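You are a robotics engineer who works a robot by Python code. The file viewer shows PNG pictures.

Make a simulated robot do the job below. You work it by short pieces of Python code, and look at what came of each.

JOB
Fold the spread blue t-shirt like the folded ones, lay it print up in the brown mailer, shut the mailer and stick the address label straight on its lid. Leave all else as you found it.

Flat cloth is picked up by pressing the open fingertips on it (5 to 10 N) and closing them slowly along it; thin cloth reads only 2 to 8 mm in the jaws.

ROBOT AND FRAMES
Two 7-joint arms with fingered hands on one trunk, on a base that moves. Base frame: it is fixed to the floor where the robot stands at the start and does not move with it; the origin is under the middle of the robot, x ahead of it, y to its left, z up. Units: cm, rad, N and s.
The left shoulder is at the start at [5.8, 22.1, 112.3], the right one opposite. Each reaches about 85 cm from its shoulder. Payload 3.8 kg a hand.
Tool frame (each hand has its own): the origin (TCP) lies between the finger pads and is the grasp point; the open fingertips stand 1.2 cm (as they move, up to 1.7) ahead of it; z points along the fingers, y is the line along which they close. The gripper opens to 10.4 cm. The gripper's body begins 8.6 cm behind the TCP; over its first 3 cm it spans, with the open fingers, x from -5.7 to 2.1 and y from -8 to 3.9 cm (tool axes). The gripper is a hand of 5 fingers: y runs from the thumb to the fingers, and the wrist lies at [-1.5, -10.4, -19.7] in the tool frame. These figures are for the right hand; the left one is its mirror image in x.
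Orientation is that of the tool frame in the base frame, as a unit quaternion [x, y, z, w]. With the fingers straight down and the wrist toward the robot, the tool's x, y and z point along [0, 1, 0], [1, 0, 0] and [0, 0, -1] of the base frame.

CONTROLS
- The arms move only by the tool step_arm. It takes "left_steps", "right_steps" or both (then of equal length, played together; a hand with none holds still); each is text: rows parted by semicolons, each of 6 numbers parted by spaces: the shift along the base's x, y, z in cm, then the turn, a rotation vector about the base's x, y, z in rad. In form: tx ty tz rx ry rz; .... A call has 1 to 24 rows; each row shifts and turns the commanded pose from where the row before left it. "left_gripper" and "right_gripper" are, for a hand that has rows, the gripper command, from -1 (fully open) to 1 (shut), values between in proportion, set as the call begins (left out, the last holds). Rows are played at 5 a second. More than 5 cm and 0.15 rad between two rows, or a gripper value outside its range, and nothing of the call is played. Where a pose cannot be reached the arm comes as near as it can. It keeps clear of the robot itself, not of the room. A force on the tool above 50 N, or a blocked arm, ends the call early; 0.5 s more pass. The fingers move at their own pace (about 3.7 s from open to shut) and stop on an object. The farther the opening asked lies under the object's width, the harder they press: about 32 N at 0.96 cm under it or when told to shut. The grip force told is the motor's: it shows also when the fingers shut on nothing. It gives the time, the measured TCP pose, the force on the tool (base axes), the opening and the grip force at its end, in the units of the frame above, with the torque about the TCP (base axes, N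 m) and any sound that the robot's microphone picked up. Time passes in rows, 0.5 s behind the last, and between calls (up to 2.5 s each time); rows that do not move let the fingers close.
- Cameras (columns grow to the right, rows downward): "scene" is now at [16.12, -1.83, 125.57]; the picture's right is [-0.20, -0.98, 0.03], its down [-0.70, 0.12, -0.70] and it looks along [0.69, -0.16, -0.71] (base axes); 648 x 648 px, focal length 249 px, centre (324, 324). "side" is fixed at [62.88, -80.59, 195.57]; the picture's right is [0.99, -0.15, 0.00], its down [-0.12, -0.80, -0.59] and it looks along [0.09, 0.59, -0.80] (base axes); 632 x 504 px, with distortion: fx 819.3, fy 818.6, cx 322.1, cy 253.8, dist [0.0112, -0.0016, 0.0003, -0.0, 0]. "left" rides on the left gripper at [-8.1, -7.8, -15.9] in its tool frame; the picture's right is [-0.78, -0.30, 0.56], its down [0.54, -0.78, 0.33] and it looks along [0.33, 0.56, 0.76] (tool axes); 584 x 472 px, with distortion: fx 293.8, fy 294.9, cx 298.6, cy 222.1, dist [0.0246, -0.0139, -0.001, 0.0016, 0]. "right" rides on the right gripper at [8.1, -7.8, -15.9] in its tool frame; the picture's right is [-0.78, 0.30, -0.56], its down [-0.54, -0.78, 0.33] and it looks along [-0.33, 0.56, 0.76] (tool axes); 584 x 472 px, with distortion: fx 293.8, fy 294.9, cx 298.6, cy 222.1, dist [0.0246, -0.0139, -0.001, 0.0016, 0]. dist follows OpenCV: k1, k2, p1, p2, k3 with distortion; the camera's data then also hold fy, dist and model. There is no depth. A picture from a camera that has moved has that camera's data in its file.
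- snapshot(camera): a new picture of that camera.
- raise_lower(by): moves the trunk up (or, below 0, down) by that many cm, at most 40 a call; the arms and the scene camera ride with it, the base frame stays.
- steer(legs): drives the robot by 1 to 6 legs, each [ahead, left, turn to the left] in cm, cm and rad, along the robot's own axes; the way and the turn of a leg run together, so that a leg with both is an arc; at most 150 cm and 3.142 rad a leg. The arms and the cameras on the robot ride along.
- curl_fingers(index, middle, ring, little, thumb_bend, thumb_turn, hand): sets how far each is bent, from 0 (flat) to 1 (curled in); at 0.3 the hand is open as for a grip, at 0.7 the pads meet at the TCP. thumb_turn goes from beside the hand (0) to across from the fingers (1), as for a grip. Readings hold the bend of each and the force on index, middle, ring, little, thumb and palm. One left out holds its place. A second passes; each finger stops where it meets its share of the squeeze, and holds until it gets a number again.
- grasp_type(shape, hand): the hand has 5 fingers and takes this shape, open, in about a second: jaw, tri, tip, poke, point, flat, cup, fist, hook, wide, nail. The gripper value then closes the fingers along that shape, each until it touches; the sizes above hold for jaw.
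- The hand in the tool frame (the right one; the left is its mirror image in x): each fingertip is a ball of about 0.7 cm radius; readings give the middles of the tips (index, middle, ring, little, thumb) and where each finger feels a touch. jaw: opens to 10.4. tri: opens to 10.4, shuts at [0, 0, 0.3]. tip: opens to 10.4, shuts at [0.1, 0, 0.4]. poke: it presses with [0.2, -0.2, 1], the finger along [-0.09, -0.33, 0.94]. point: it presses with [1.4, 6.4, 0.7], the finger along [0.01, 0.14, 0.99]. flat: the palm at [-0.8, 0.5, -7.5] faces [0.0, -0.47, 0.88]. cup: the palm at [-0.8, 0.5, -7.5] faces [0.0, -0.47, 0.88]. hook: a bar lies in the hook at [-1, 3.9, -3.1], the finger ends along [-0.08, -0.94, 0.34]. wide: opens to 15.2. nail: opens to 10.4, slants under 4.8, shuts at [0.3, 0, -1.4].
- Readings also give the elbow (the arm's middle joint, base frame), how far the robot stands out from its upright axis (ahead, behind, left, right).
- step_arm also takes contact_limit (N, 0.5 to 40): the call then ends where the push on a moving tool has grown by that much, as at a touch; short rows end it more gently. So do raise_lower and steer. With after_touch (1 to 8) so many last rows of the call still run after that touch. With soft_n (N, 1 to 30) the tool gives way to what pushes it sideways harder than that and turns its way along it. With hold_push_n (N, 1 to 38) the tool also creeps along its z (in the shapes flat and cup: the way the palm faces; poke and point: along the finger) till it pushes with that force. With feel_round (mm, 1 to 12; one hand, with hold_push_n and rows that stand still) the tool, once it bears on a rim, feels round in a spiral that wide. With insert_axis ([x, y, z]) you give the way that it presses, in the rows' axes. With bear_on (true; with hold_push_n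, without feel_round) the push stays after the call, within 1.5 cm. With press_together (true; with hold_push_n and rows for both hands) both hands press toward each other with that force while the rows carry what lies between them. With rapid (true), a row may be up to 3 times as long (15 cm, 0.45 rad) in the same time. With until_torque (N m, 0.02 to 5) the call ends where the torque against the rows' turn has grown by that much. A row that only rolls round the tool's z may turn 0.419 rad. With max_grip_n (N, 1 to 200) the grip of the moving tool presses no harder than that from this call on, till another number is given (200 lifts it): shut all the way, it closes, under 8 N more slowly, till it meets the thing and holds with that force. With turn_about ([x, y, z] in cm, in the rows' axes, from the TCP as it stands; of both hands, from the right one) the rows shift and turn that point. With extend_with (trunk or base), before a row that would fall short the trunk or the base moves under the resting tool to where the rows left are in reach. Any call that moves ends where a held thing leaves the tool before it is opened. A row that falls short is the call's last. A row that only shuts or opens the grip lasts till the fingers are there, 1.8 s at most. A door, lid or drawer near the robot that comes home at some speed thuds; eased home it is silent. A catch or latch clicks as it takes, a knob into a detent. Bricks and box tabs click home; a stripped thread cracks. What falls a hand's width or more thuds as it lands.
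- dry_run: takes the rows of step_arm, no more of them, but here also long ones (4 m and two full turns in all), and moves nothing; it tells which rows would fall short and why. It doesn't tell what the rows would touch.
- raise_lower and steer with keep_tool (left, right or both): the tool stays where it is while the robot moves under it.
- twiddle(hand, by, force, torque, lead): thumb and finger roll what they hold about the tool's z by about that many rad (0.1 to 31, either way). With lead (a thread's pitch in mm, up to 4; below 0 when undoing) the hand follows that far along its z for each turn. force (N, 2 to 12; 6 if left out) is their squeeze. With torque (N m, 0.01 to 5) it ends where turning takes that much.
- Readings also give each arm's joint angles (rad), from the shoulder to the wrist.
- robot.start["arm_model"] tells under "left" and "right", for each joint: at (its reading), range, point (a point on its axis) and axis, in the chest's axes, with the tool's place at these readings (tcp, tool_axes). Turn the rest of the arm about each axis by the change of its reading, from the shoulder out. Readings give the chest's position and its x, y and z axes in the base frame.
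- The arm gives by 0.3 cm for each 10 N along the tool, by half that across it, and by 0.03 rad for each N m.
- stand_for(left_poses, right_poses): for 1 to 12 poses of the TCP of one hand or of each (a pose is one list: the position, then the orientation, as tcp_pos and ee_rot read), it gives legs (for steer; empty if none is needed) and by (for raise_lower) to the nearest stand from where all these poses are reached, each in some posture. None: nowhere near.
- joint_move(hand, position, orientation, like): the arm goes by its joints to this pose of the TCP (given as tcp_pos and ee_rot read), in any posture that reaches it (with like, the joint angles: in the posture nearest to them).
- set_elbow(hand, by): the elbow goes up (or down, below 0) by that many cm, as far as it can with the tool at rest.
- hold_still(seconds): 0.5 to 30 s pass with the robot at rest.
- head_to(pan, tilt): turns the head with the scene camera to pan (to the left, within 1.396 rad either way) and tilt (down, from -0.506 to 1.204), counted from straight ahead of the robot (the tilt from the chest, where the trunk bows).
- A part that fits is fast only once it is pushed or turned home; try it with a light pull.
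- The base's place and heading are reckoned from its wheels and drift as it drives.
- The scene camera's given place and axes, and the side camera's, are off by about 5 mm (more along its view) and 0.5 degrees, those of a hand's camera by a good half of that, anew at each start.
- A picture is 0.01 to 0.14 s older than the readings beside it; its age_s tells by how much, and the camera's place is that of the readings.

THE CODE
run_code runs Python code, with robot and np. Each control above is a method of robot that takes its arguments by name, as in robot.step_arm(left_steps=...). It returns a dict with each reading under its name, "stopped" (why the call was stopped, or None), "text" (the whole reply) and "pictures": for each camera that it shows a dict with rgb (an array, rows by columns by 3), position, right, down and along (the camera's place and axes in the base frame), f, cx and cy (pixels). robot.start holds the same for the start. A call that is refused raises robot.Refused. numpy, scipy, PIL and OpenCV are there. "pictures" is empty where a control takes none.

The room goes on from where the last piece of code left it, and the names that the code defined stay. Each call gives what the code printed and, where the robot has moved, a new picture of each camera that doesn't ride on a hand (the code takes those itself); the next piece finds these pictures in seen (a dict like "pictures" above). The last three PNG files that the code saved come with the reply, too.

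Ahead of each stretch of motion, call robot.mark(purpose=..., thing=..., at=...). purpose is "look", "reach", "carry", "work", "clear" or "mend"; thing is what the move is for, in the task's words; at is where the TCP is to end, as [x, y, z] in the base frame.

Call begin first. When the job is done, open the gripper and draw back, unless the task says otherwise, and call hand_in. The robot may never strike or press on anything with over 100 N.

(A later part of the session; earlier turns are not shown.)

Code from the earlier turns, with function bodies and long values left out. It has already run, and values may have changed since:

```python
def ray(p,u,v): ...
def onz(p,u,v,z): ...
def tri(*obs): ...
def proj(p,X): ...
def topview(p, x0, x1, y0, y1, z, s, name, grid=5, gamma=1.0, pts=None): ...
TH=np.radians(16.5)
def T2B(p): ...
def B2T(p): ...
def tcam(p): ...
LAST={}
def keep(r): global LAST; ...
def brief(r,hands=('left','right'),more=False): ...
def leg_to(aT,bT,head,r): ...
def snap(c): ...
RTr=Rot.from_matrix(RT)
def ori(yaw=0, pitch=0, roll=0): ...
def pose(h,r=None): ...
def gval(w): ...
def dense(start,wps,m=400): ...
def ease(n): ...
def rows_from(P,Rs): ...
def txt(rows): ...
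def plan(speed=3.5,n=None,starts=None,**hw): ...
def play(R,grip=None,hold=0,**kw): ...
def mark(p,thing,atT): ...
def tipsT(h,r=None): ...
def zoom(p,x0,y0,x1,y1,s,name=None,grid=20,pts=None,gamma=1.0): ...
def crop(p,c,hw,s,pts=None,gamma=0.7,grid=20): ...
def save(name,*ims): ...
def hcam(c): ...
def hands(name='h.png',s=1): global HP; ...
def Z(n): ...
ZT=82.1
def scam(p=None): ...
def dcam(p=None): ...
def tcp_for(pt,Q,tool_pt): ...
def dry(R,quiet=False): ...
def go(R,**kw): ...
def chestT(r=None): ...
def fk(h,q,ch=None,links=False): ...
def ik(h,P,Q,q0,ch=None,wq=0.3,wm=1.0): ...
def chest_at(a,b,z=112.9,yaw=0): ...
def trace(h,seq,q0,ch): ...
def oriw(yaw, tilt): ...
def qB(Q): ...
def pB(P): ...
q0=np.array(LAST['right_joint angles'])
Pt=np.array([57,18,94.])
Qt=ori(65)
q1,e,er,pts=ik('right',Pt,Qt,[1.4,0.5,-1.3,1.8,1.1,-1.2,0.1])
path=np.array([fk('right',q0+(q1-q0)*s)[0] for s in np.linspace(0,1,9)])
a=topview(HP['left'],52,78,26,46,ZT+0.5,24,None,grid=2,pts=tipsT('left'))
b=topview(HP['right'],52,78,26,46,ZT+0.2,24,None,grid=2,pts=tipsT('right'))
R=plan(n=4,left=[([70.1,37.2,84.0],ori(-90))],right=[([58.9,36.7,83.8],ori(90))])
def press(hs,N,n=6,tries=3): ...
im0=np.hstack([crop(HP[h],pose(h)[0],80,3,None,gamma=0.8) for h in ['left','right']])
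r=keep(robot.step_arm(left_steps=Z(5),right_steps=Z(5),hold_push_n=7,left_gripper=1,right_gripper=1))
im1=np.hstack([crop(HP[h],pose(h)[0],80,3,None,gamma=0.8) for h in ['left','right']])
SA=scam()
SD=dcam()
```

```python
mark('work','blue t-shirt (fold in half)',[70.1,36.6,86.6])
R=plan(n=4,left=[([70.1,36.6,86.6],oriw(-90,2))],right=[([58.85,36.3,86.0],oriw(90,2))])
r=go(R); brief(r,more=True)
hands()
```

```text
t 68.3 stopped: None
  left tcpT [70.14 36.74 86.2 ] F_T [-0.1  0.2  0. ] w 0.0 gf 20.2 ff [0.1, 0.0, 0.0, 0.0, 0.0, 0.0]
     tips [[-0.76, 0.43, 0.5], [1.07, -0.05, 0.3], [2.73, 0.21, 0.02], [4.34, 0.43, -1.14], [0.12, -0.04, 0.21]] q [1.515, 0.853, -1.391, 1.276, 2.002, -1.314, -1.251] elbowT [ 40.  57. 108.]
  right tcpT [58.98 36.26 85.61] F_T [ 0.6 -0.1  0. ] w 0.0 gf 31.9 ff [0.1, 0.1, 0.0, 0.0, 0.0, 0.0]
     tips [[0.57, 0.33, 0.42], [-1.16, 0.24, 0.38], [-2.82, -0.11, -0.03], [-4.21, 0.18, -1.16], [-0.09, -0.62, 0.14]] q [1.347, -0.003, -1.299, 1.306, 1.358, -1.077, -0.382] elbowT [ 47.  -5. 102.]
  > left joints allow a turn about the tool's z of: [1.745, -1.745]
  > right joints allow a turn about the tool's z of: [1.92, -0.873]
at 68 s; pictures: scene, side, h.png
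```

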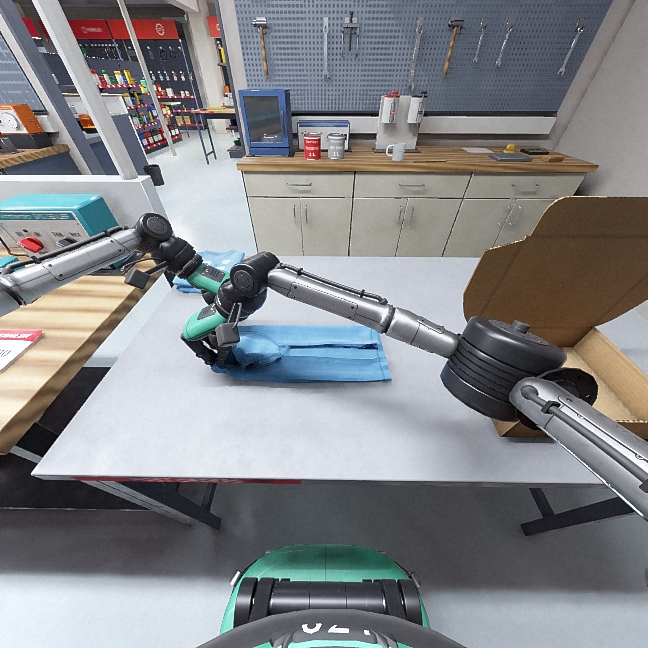

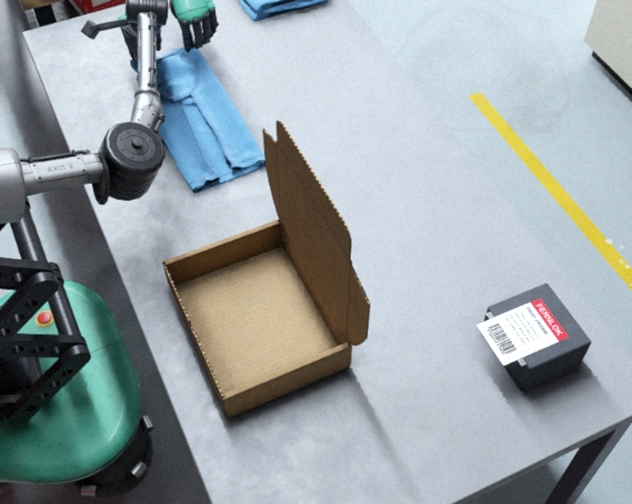

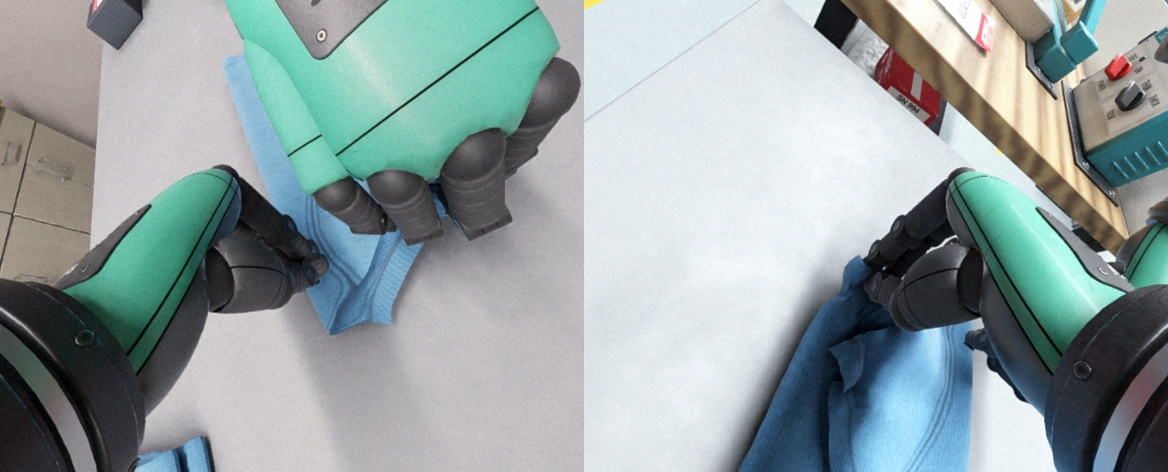

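```python
a=topview(HP['left'],56,78,28,48,ZT+0.6,28,None,grid=2,pts=tipsT('left'))
SD=dcam()
save('b.png',a,topview(SD,56,78,28,48,ZT+0.6,28,None,grid=2))
```

```text
at 69 s; pictures: b.png
```

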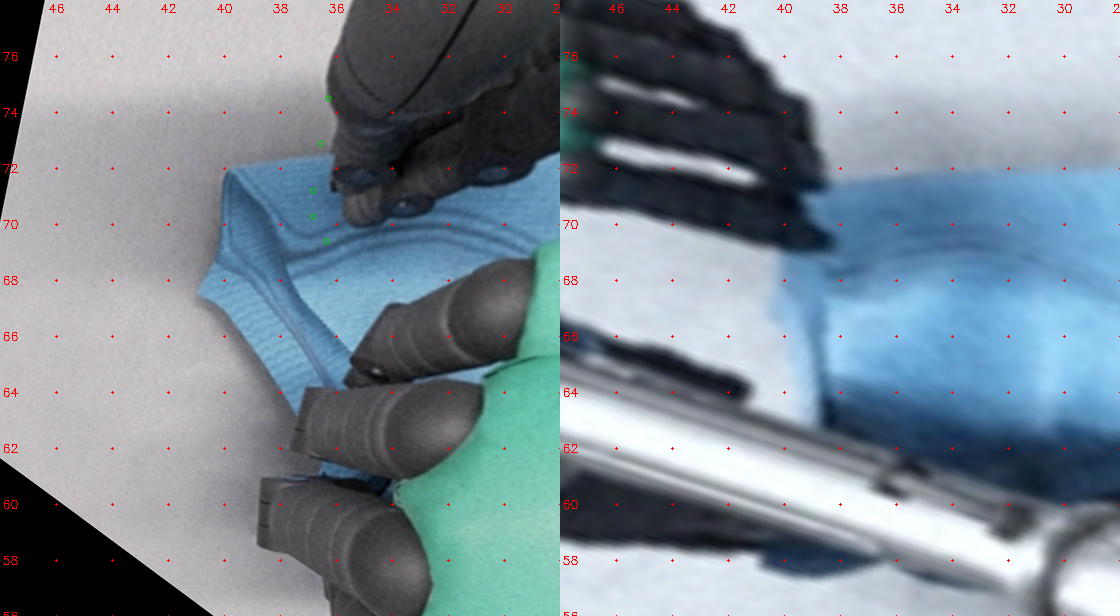

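```python
mark('mend','blue t-shirt (far shoulder, new pinch)',[69.3,38.3,83.4])
R=plan(n=8,left=[([69.6,38.0,86.2],oriw(-90,-3)),([69.3,38.3,85.3],oriw(-90,-7)),([69.3,38.3,84.3],oriw(-90,-7))],right=[([58.85,36.7,83.6],oriw(90,0))])
r=go(R,grip={'left':gval(3.7)}); brief(r,more=True)
hands(None); im0=crop(HP['left'],pose('left')[0],80,3,tipsT('left'),gamma=0.8)
a=topview(HP['left'],58,78,28,48,ZT+0.5,24,None,grid=2,pts=tipsT('left'))
save('b.png',im0,a)
```

```text
t 70.8 stopped: None
  left tcpT [69.29 38.28 84.27] F_T [0.2 0.2 0.6] w 3.62 gf 0.0 ff [0.0, 0.1, 0.0, 0.1, 0.1, 0.0]
     tips [[-0.6, 2.53, 0.49], [1.26, 2.59, 0.36], [2.78, 2.6, 0.07], [4.2, 2.85, -1.14], [-0.03, -2.72, 0.31]] q [1.4, 0.901, -1.318, 1.218, 2.14, -1.309, -1.415] elbowT [ 39.  58. 106.]
  right tcpT [58.83 36.64 83.65] F_T [ 0.3 -0.2  0.1] w 0.0 gf 32.3 ff [0.0, 0.0, 0.0, 0.0, 0.0, 0.0]
     tips [[0.57, 0.33, 0.42], [-1.24, 0.03, 0.42], [-2.82, -0.11, -0.03], [-4.21, 0.18, -1.16], [-0.09, -0.62, 0.14]] q [1.332, -0.033, -1.325, 1.264, 1.337, -1.068, -0.401] elbowT [ 47.  -4. 101.]
  > left joints allow a turn about the tool's z of: [1.745, -2.094]
  > right joints allow a turn about the tool's z of: [1.92, -0.698]
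at 71 s; pictures: scene, side, b.png
```

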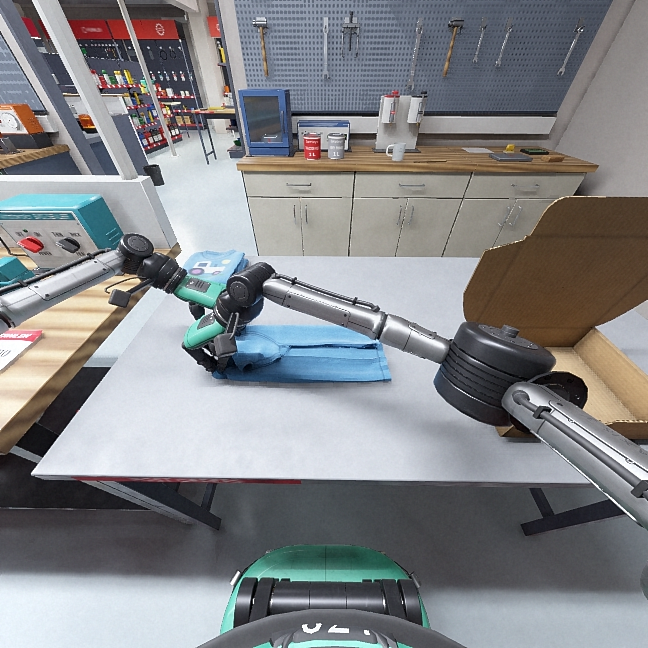

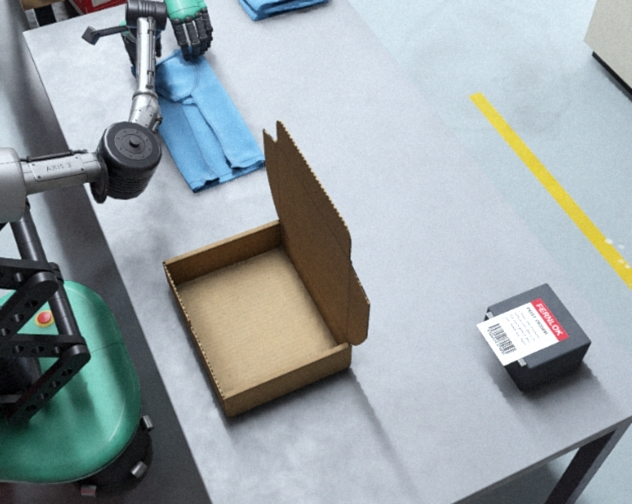

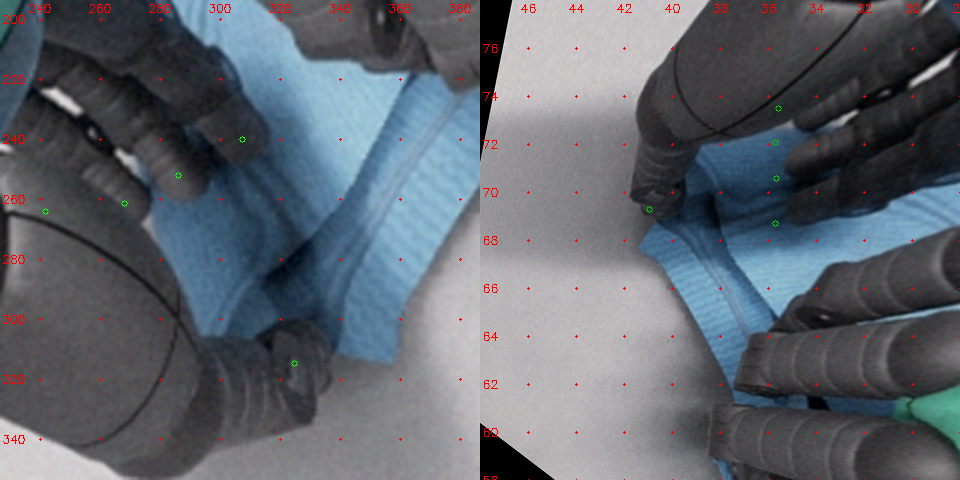

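```python
mark('mend','blue t-shirt (far shoulder, new pinch)',[69.6,36.9,83.3])
d=T2B([0.15,0.15,0])
r=keep(robot.step_arm(left_steps=txt([list(d)+[0,0,0]]*2+[[0]*6]*5),hold_push_n=8)); brief(r,['left'],True)
if r['left_contact_force'][2]<6: assert press(['left'],8,4)
hands(None); im0=crop(HP['left'],pose('left')[0],80,3,tipsT('left'),gamma=0.8)
d=T2B([0,-0.19,0])
r=keep(robot.step_arm(left_steps=txt([list(d)+[0,0,0]]*9+[[0]*6]*2),hold_push_n=8,left_gripper=1)); brief(r,['left'],True)
hands(None); im1=crop(HP['left'],pose('left')[0],80,3,None,gamma=0.8)
save('b.png',im0,im1)
```

```text
t 72.5 stopped: None
  left tcpT [69.58 38.5  83.53] F_T [-0.4  1.6  9. ] w 3.65 gf 0.1 ff [0.0, 0.0, 0.0, 0.0, 8.1, 0.1]
     tips [[-0.6, 2.53, 0.49], [1.26, 2.59, 0.36], [2.78, 2.6, 0.07], [4.2, 2.85, -1.14], [-0.03, -2.72, 0.31]] q [1.386, 0.888, -1.314, 1.19, 2.135, -1.306, -1.436] elbowT [ 39.  57. 106.]
  > left_mean force: [-0.7, 1.07, 6.63]
  > left_touch: [-, -, -, -, [-0.38, -2.98, 1.21]]
  > right_mean force: [0.28, 0.11, -0.06]
  > left joints allow a turn about the tool's z of: [1.571, -2.094]
t 75.0 stopped: None
  left tcpT [69.6  36.69 83.47] F_T [0.1 1.6 7.2] w 0.0 gf 31.9 ff [0.0, 0.1, 0.1, 0.0, 0.0, 0.0]
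     tips [[-0.62, 0.41, 0.37], [1.04, 0.31, 0.36], [2.85, -0.02, -0.01], [4.33, 0.14, -1.2], [-0.01, -0.87, 0.38]] q [1.379, 0.873, -1.309, 1.22, 2.126, -1.279, -1.405] elbowT [ 39.  57. 106.]
  > left_mean force: [-0.38, 0.9, 7.9]
  > right_mean force: [0.45, 0.19, -0.01]
  > left joints allow a turn about the tool's z of: [1.745, -1.745]
at 75 s; pictures: scene, side, b.png
```

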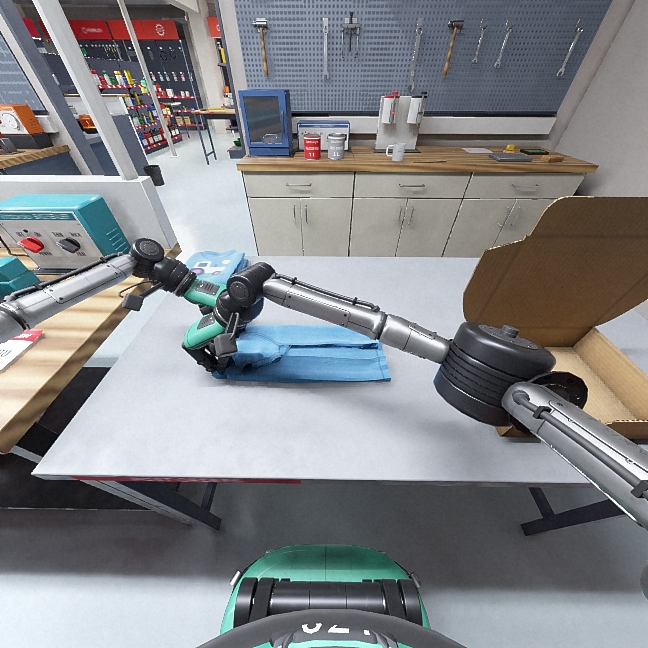

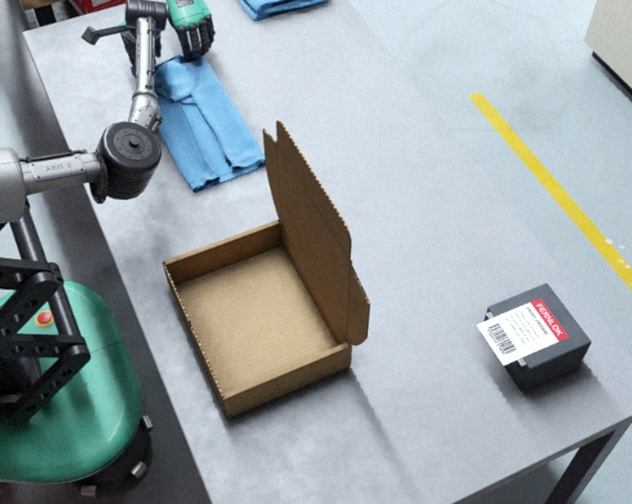

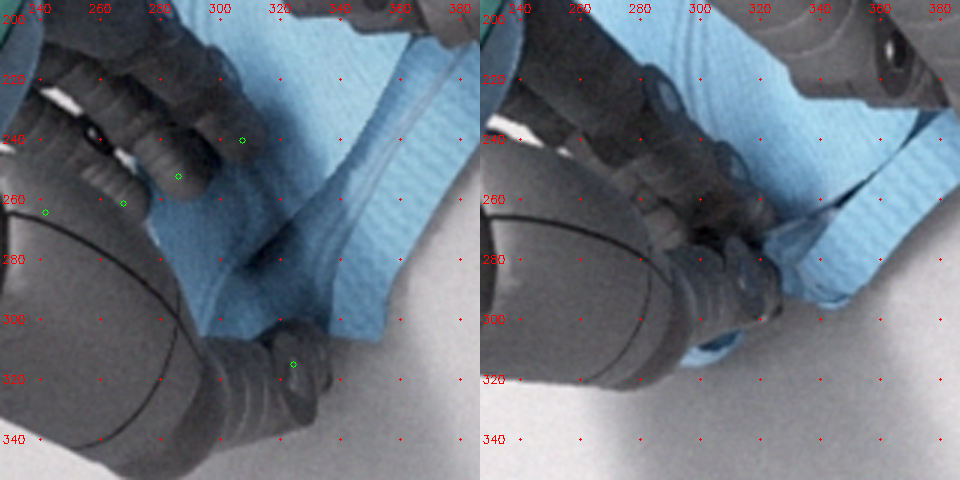

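```python
mark('work','blue t-shirt (fold in half)',[70.2,6.3,86.5])
def arc(ang,a,dz,tilt,yaw,rb=15.7,rz=15.0):
    t=np.radians(ang); return ([a,21.0+rb*np.cos(t),83.3+dz+rz*np.sin(t)],oriw(yaw,tilt))
R=plan(n=7,left=[arc(15,69.7,0.3,-3,-90),arc(30,69.8,0.3,1,-90),arc(45,69.9,0.3,4,-90)],right=[arc(15,58.9,-0.3,1,90),arc(30,58.9,-0.3,2,90),arc(45,58.9,-0.3,4,90)])
r=go(R); brief(r)
hands()
```

```text
t 76.8 stopped: None
  left tcpT [69.84 32.09 93.87] F_T [-0.1  0.3  0.4] w 0.0 gf 31.6 ff [0.0, 0.1, 0.0, 0.0, 0.0, 0.1]
  right tcpT [58.86 32.07 93.56] F_T [ 0.6 -0.1 -0.6] w 0.0 gf 32.1 ff [0.0, 0.1, 0.1, 0.0, 0.0, 0.0]
  > left joints allow a turn about the tool's z of: [1.745, -1.571]
  > right joints allow a turn about the tool's z of: [2.443, -1.222]
at 77 s; pictures: scene, side, h.png
```

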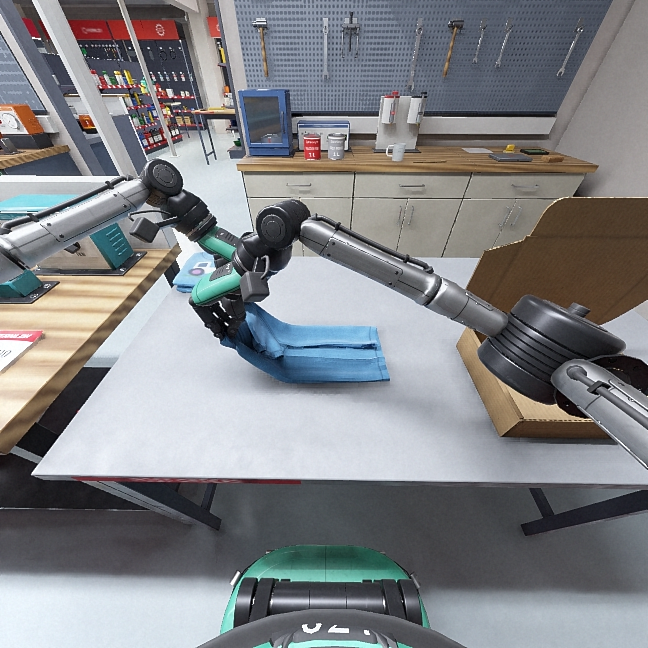

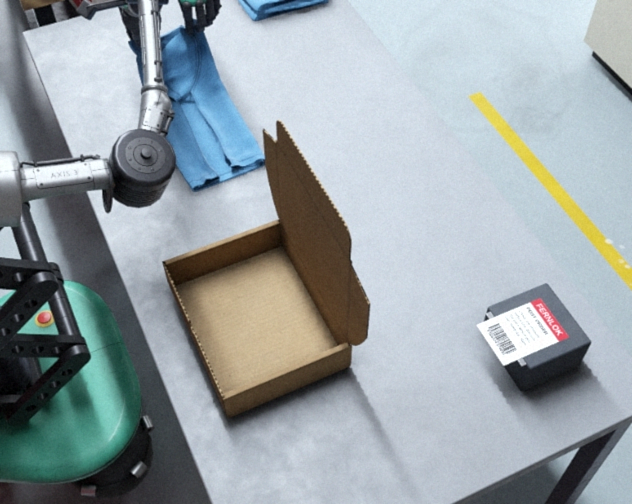

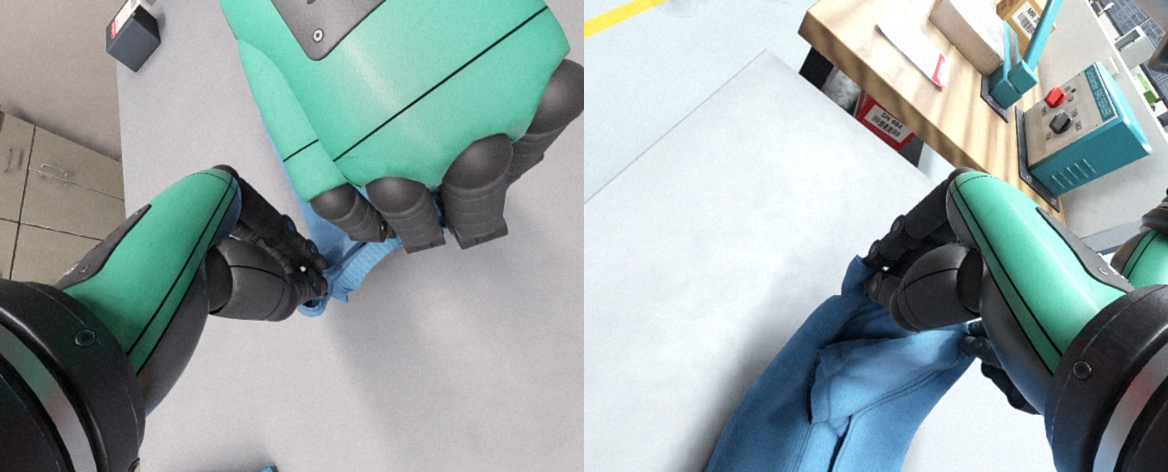

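```python
R=plan(n=15,left=[arc(70,70,0.3,8,-90),arc(95,70.1,0.3,11,-90),arc(120,70.1,0.3,14,-90,rb=15),arc(145,70.2,0.3,17,-90,rb=14.6),([70.2,6.8,86.6],oriw(-90,19))],
           right=[arc(70,59,-0.3,8,90),arc(95,59,-0.3,11,90),arc(120,59,-0.3,14,90,rb=15),arc(145,59.1,-0.3,17,90,rb=14.6),([59.1,6.8,86.0],oriw(90,19))])
r=go(R); brief(r,more=True)
hands()
SA=scam(); SD=dcam(); save('a.png',topview(SA,50,80,-6,30,ZT+1,18,None),topview(SD,50,80,-6,30,ZT+1,18,None))
```

```text
t 82.9 stopped: None
  left tcpT [70.2   6.87 86.59] F_T [-0.4  0.3  0.5] w 0.0 gf 31.9 ff [0.1, 0.1, 0.0, 0.0, 0.0, 0.1]
     tips [[-0.74, 0.36, 0.53], [1.09, 0.03, 0.24], [2.85, -0.02, -0.01], [4.33, 0.14, -1.2], [-0.04, -0.82, 0.41]] q [1.66, 0.016, -1.548, 0.913, 1.696, -1.288, -0.707] elbowT [ 49.  34. 110.]
  right tcpT [59.15  6.85 85.99] F_T [ 0.4 -0.2  0.4] w 0.0 gf 32.1 ff [0.0, 0.0, 0.0, 0.0, 0.0, 0.0]
     tips [[0.57, 0.33, 0.42], [-1.24, 0.03, 0.42], [-2.82, -0.11, -0.03], [-4.21, 0.18, -1.16], [-0.09, -0.62, 0.14]] q [0.883, 0.892, -0.833, 1.838, 1.869, -1.087, -1.004] elbowT [ 34. -29.  98.]
  > left joints allow a turn about the tool's z of: [0.349, -1.571]
  > right joints allow a turn about the tool's z of: [3.316, -1.396]
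at 83 s; pictures: scene, side, h.png, a.png
```

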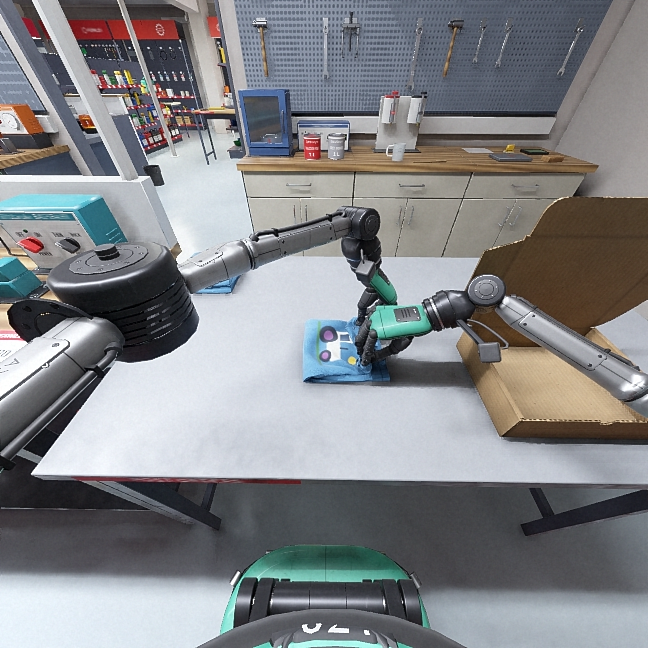

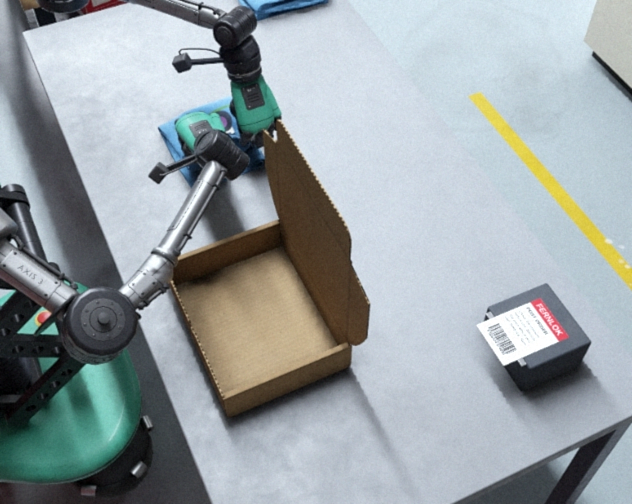

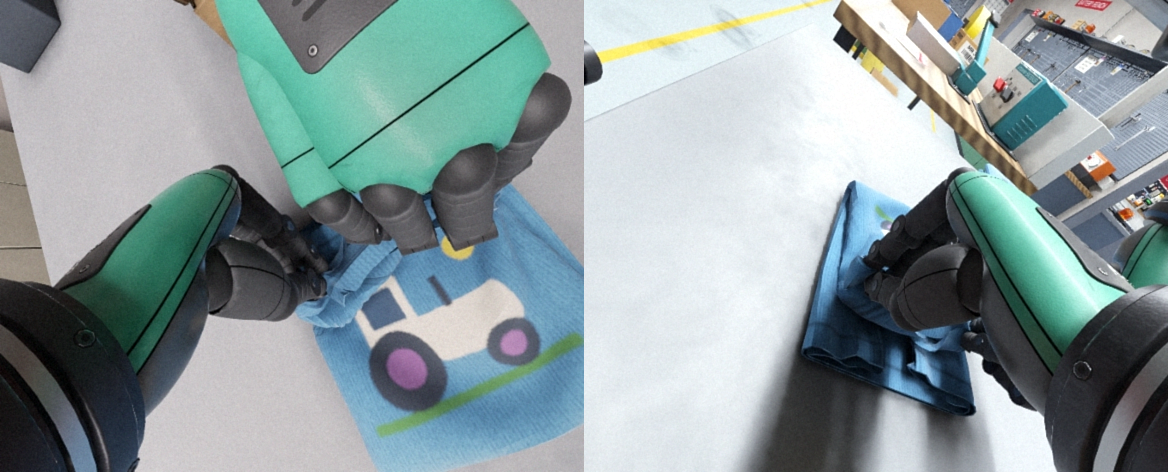

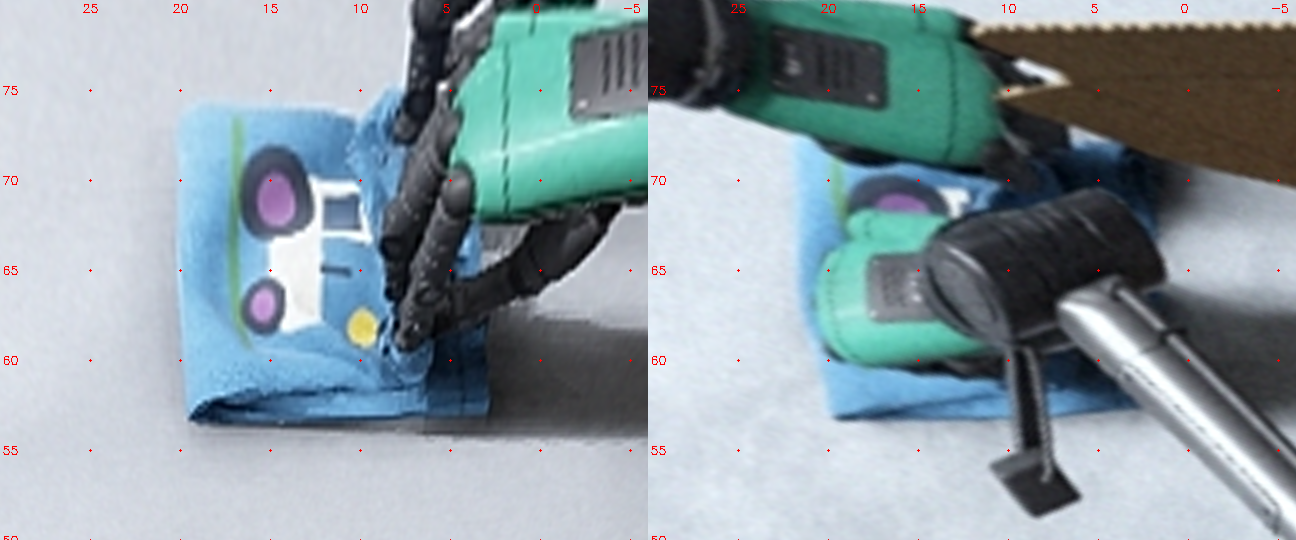

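```python
mark('clear','blue t-shirt (let go of shoulders)',[70.2,5,86.2])
R=plan(n=7,left=[([70.2,5.2,86.2],oriw(-90,4))],right=[([59.0,5.2,85.7],oriw(90,4))])
r=go(R,grip={'left':gval(3.6),'right':gval(3.6)},hold=1); brief(r)
hands()
SA=scam(); SD=dcam(); save('a.png',topview(SA,50,80,-6,30,ZT+2,18,None),topview(SD,50,80,-6,30,ZT+2,18,None))
```

```text
t 85.5 stopped: None
  left tcpT [70.17  5.22 86.19] F_T [ 0.   0.4 -0.1] w 3.62 gf 0.1 ff [0.0, 0.1, 0.0, 0.1, 0.0, 0.1]
  right tcpT [59.02  5.22 85.71] F_T [0.7 0.2 0. ] w 3.8 gf 0.0 ff [0.0, 0.1, 0.0, 0.0, 0.0, 0.0]
  > left joints allow a turn about the tool's z of: [0.349, -1.571]
  > right joints allow a turn about the tool's z of: [3.142, -1.396]
at 86 s; pictures: scene, side, h.png, a.png
```

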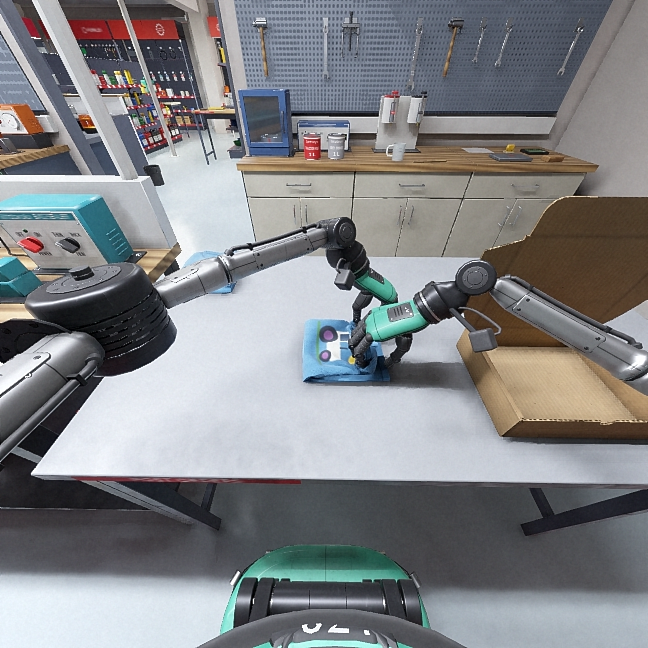

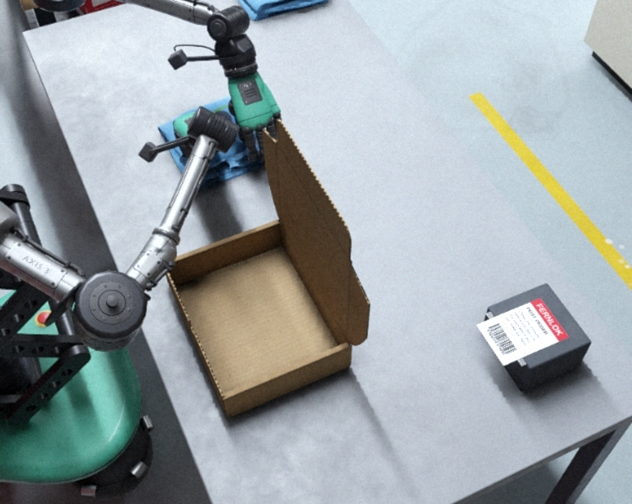

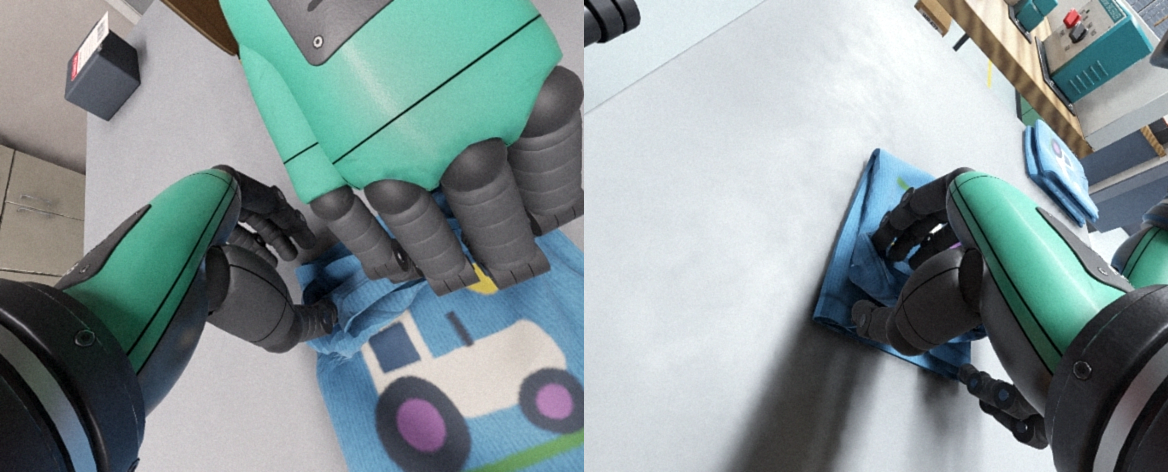

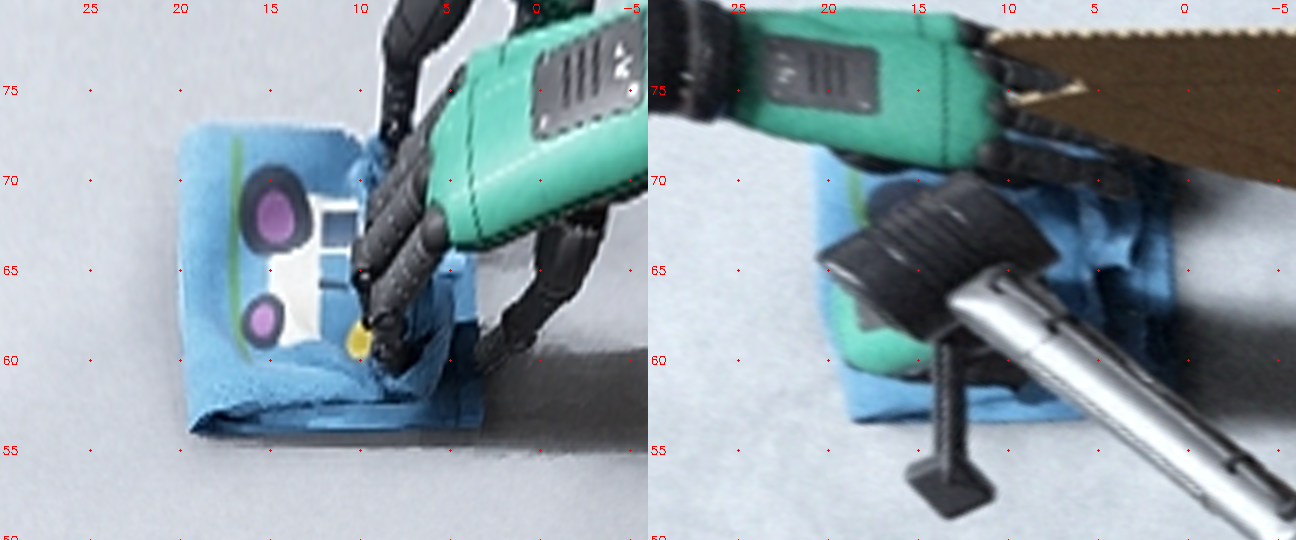

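```python
save('a.png',crop(HP['left'],pose('left')[0]+[-2,2,-1],80,4,tipsT('left'),gamma=0.8),crop(HP['right'],pose('right')[0]+[0,1,-1],80,4,tipsT('right'),gamma=0.7))
save('b.png',topview(HP['left'],56,78,-2,22,85.0,26,None,grid=2,pts=tipsT('left'),gamma=0.8),topview(HP['right'],54,76,-2,22,84.7,26,None,grid=2,pts=tipsT('right'),gamma=0.7))
save('c.png',crop(SA,[64,8,85],50,7,None,gamma=0.8,grid=10),crop(SD,[64,8,85],50,7,None,gamma=0.7,grid=10))
```

```text
at 86 s; pictures: a.png, b.png, c.png
```

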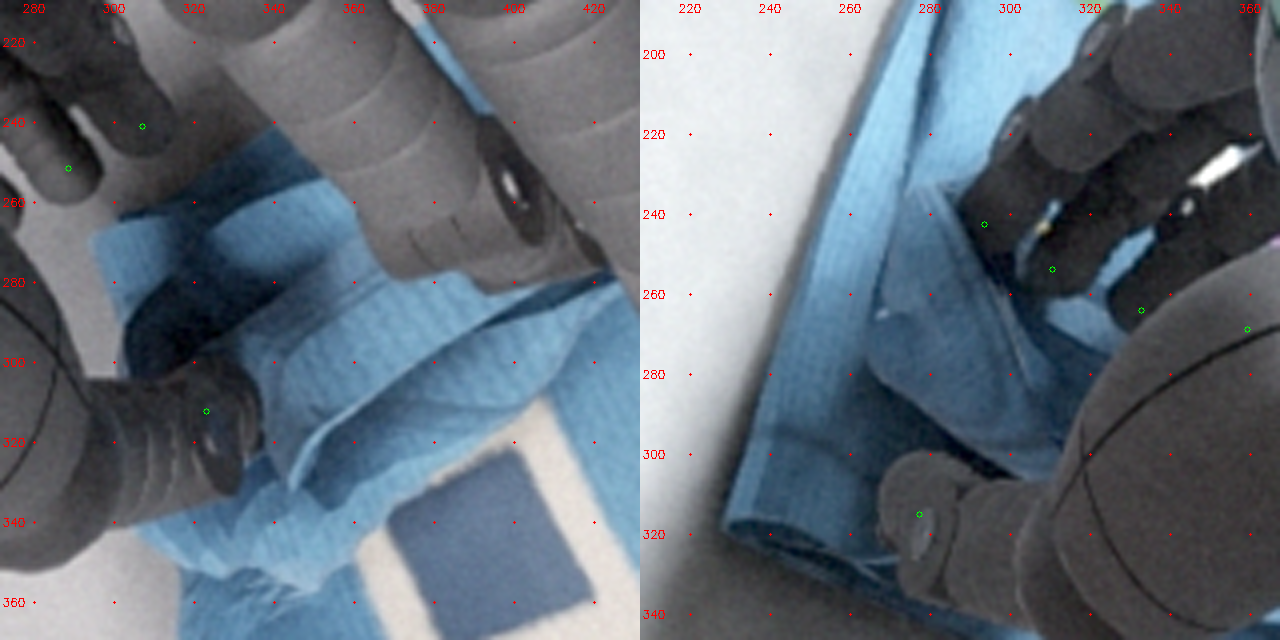

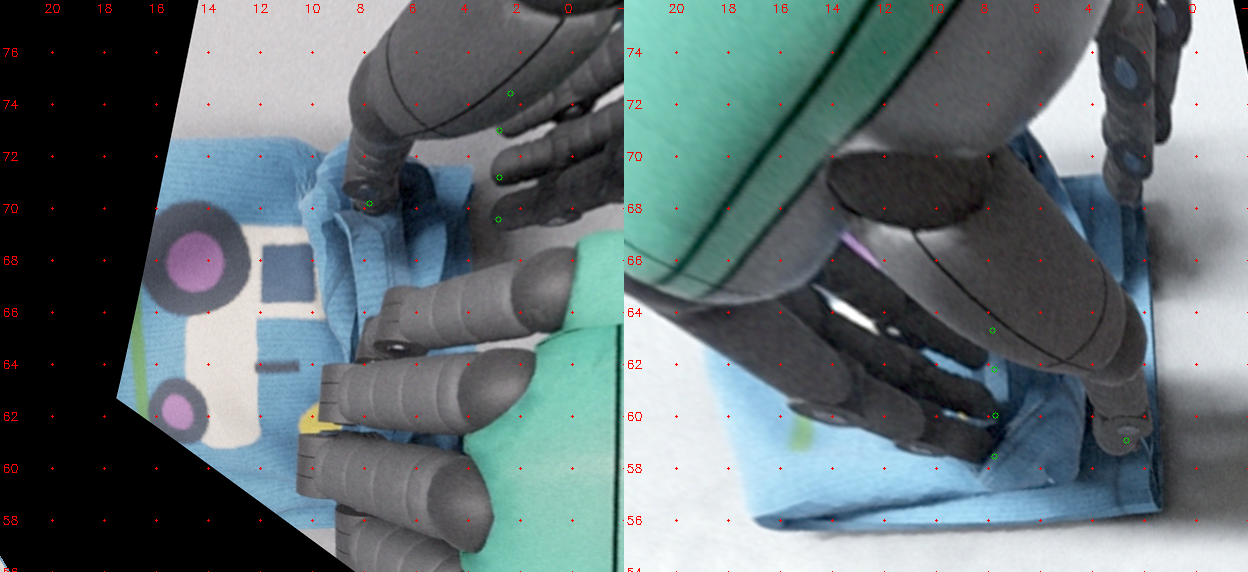

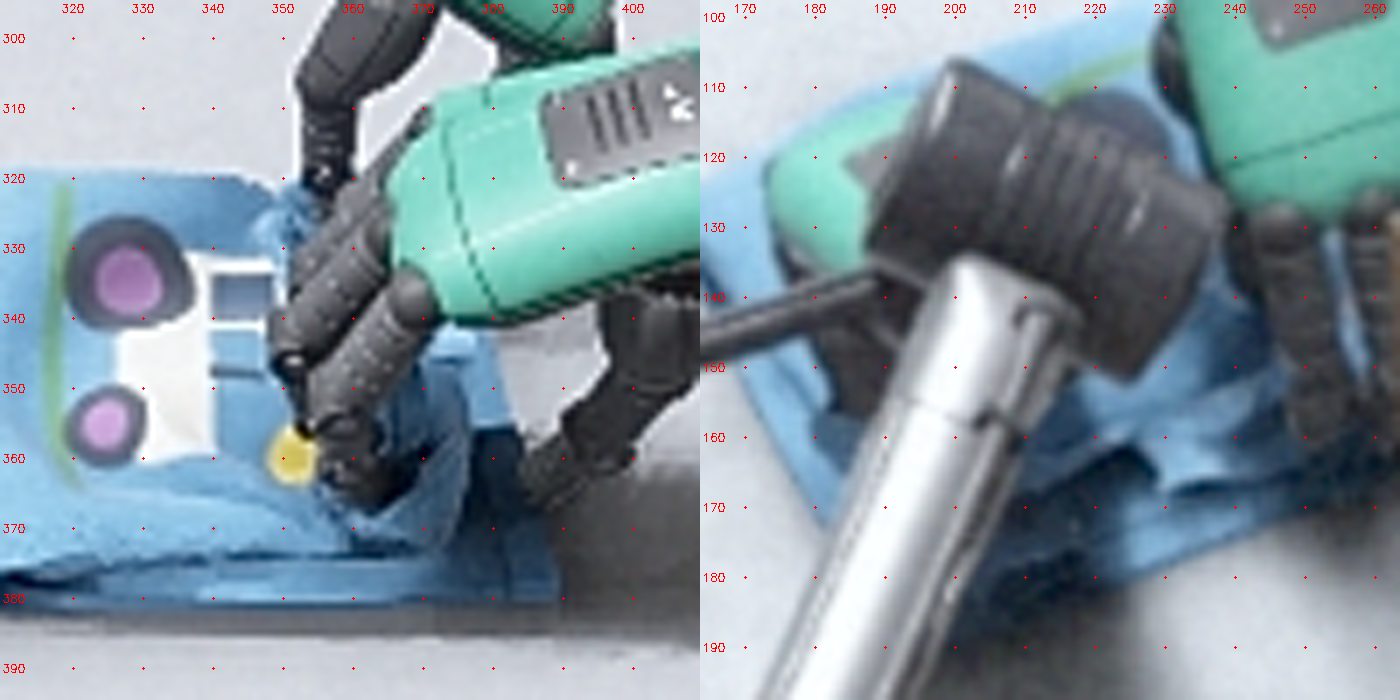

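```python
print(tri((SA,327.7,334.7),(HP['left'],419,424)))
print(tri((SA,324.5,355.5),(HP['left'],551,401)))
print(tri((SA,344.5,337.5),(HP['left'],398,348)))
print(tipsT('left').round(1)); print(tipsT('right').round(1))
```

```text
(array([68.45, 14.73, 83.54]), [0.02, 0.02])
(array([62.27, 15.4 , 83.89]), [0.04, 0.04])
(array([67.64, 11.04, 83.54]), [0.01, 0.01])
[[69.6  2.8 85.6]
 [71.2  2.8 85.7]
 [73.   2.8 85.9]
 [74.4  2.4 87.2]
 [70.2  7.8 86.1]]
[[58.5  7.8 85.4]
 [60.   7.7 85.5]
 [61.8  7.7 85.9]
 [63.3  7.8 87.1]
 [59.   2.7 85.2]]
at 86 s; pictures: none, as the robot has not moved
```

```python
thl=[0,-2.6,0.3]; fr=[0.6,2.5,0.4]
Ql=oriw(-90,-18); Qr=oriw(90,-10)
def L_(p,Q=None): Q=Q or Ql; return (tcp_for(p,Q,thl),Q)
def R_(p,Q=None): Q=Q or Qr; return (tcp_for(p,Q,fr),Q)
mark('work','blue t-shirt (smooth the shoulders out)',[70.2,1,85.5])
R=plan(n=7,left=[L_([70.2,9,87.2],oriw(-90,-5)),L_([70.3,11.5,86.8],oriw(-90,-13)),L_([70.3,12.2,84.8])],
           right=[R_([58.6,9,86],oriw(90,-2)),R_([58.7,10.3,85.6],oriw(90,-7)),R_([58.7,10.5,84.4])])
R2=plan(n=10,starts={'left':L_([70.3,12.2,84.8]),'right':R_([58.7,10.5,84.4])},left=[L_([70.3,10,84.55]),L_([70.3,4.0,84.55])],right=[R_([58.7,8.5,84.15]),R_([58.7,2.8,84.15])])
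R={h:np.vstack([R[h],R2[h]]) for h in R}
r=go(R); brief(r)
hands()
SA=scam(); SD=dcam(); save('a.png',topview(SA,50,80,-6,30,ZT+1.5,18,None),topview(SD,50,80,-6,30,ZT+1.5,18,None))
```

```text
t 89.4 stopped: None
  left tcpT [70.29  1.55 85.67] F_T [-0.3  0.7  1.3] w 3.65 gf 0.1 ff [0.0, 0.0, 0.0, 0.0, 0.1, 0.0]
  right tcpT [59.25  0.37 84.96] F_T [0.  0.1 0.5] w 3.85 gf 0.1 ff [0.0, 0.0, 0.0, 0.0, 0.0, 0.1]
  > left joints allow a turn about the tool's z of: [0.524, -0.524]
  > right joints allow a turn about the tool's z of: [3.142, -1.92]
at 89 s; pictures: scene, side, h.png, a.png
```

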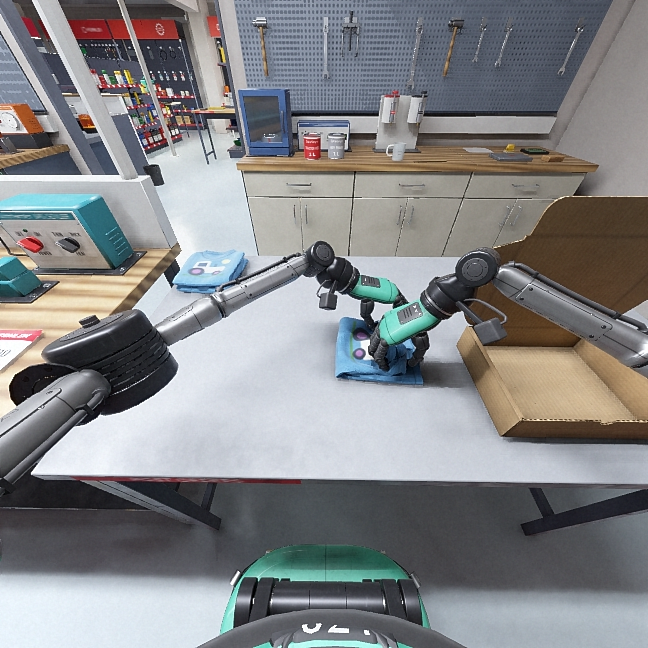

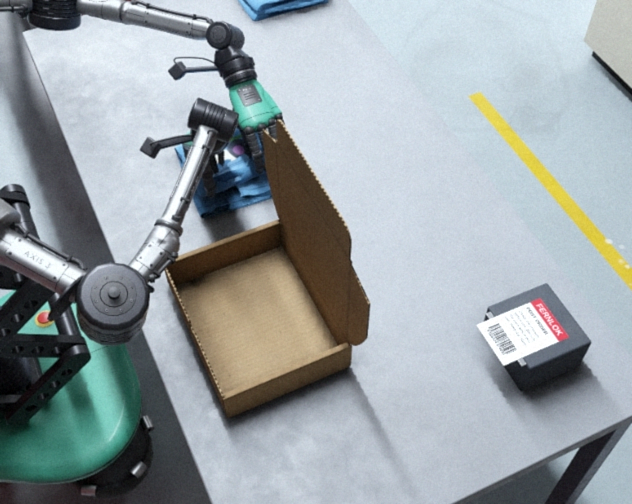

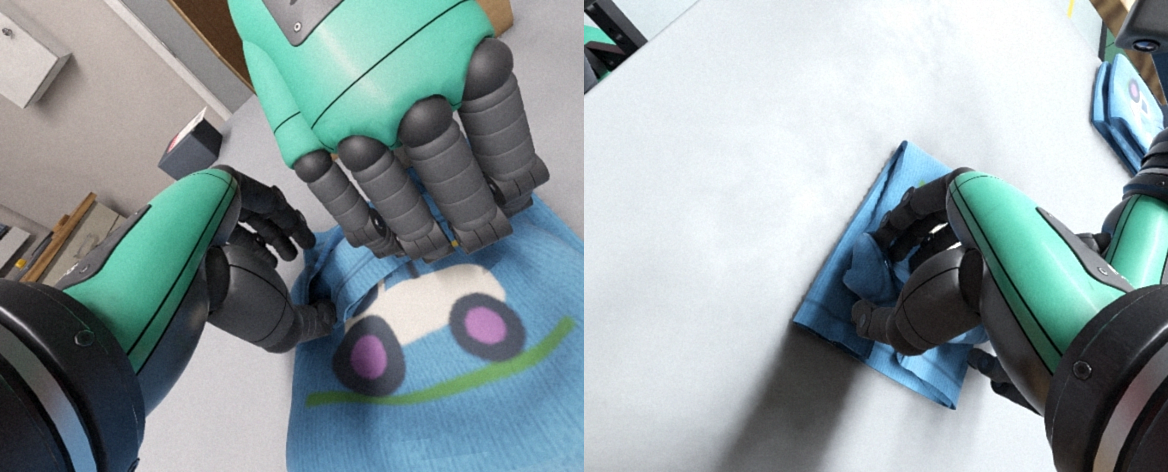

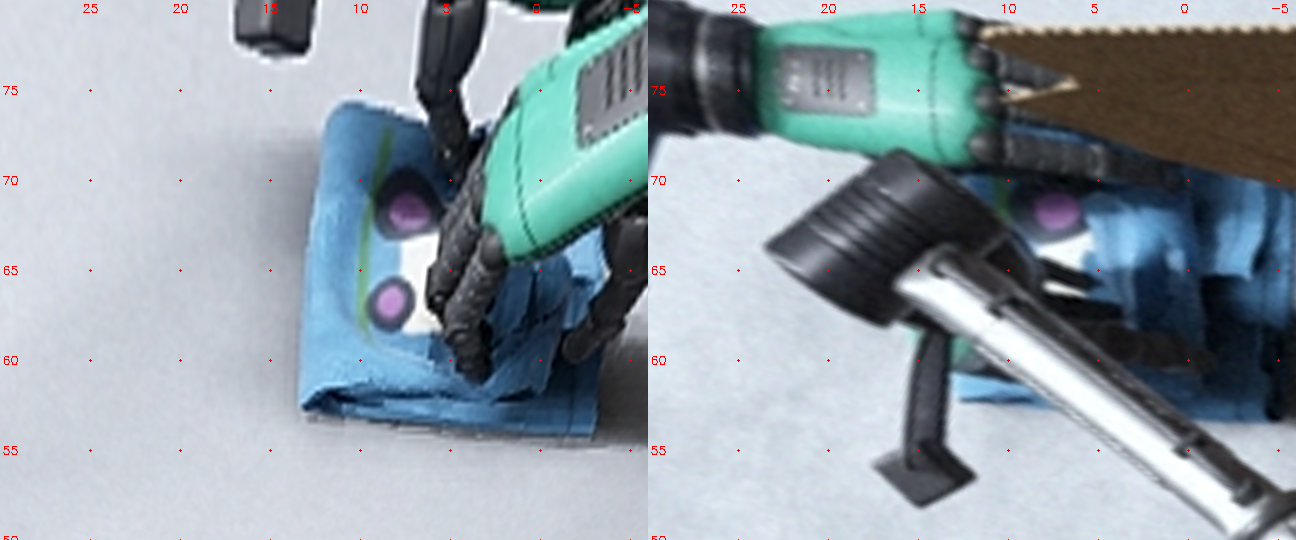

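```python
mark('mend','blue t-shirt (turned-back shoulders)',[67,12,92])
R=plan(n=8,left=[([70.3,2.5,89],oriw(-90,-14)),([68,12,92],oriw(-75,-5))],right=[([59.2,0.5,88.5],oriw(90,-8)),([59,-3,94],oriw(75,0))])
r=go(R); brief(r)
hands()
SA=scam(); SD=dcam(); save('a.png',topview(SA,50,80,-10,22,ZT+1.5,20,None),topview(SD,50,80,-10,22,ZT+1.5,20,None))
```

```text
t 92.0 stopped: None
  left tcpT [68.02 12.04 91.98] F_T [-0.2  0.2  0.4] w 3.62 gf 0.0 ff [0.0, 0.0, 0.0, 0.0, 0.0, 0.1]
  right tcpT [59.02 -3.02 94.04] F_T [ 0.6  0.1 -0.2] w 3.85 gf 0.0 ff [0.0, 0.0, 0.1, 0.1, 0.0, 0.0]
  > left joints allow a turn about the tool's z of: [1.396, -3.316]
  > right joints allow a turn about the tool's z of: [3.142, -2.618]
at 92 s; pictures: scene, side, h.png, a.png
```

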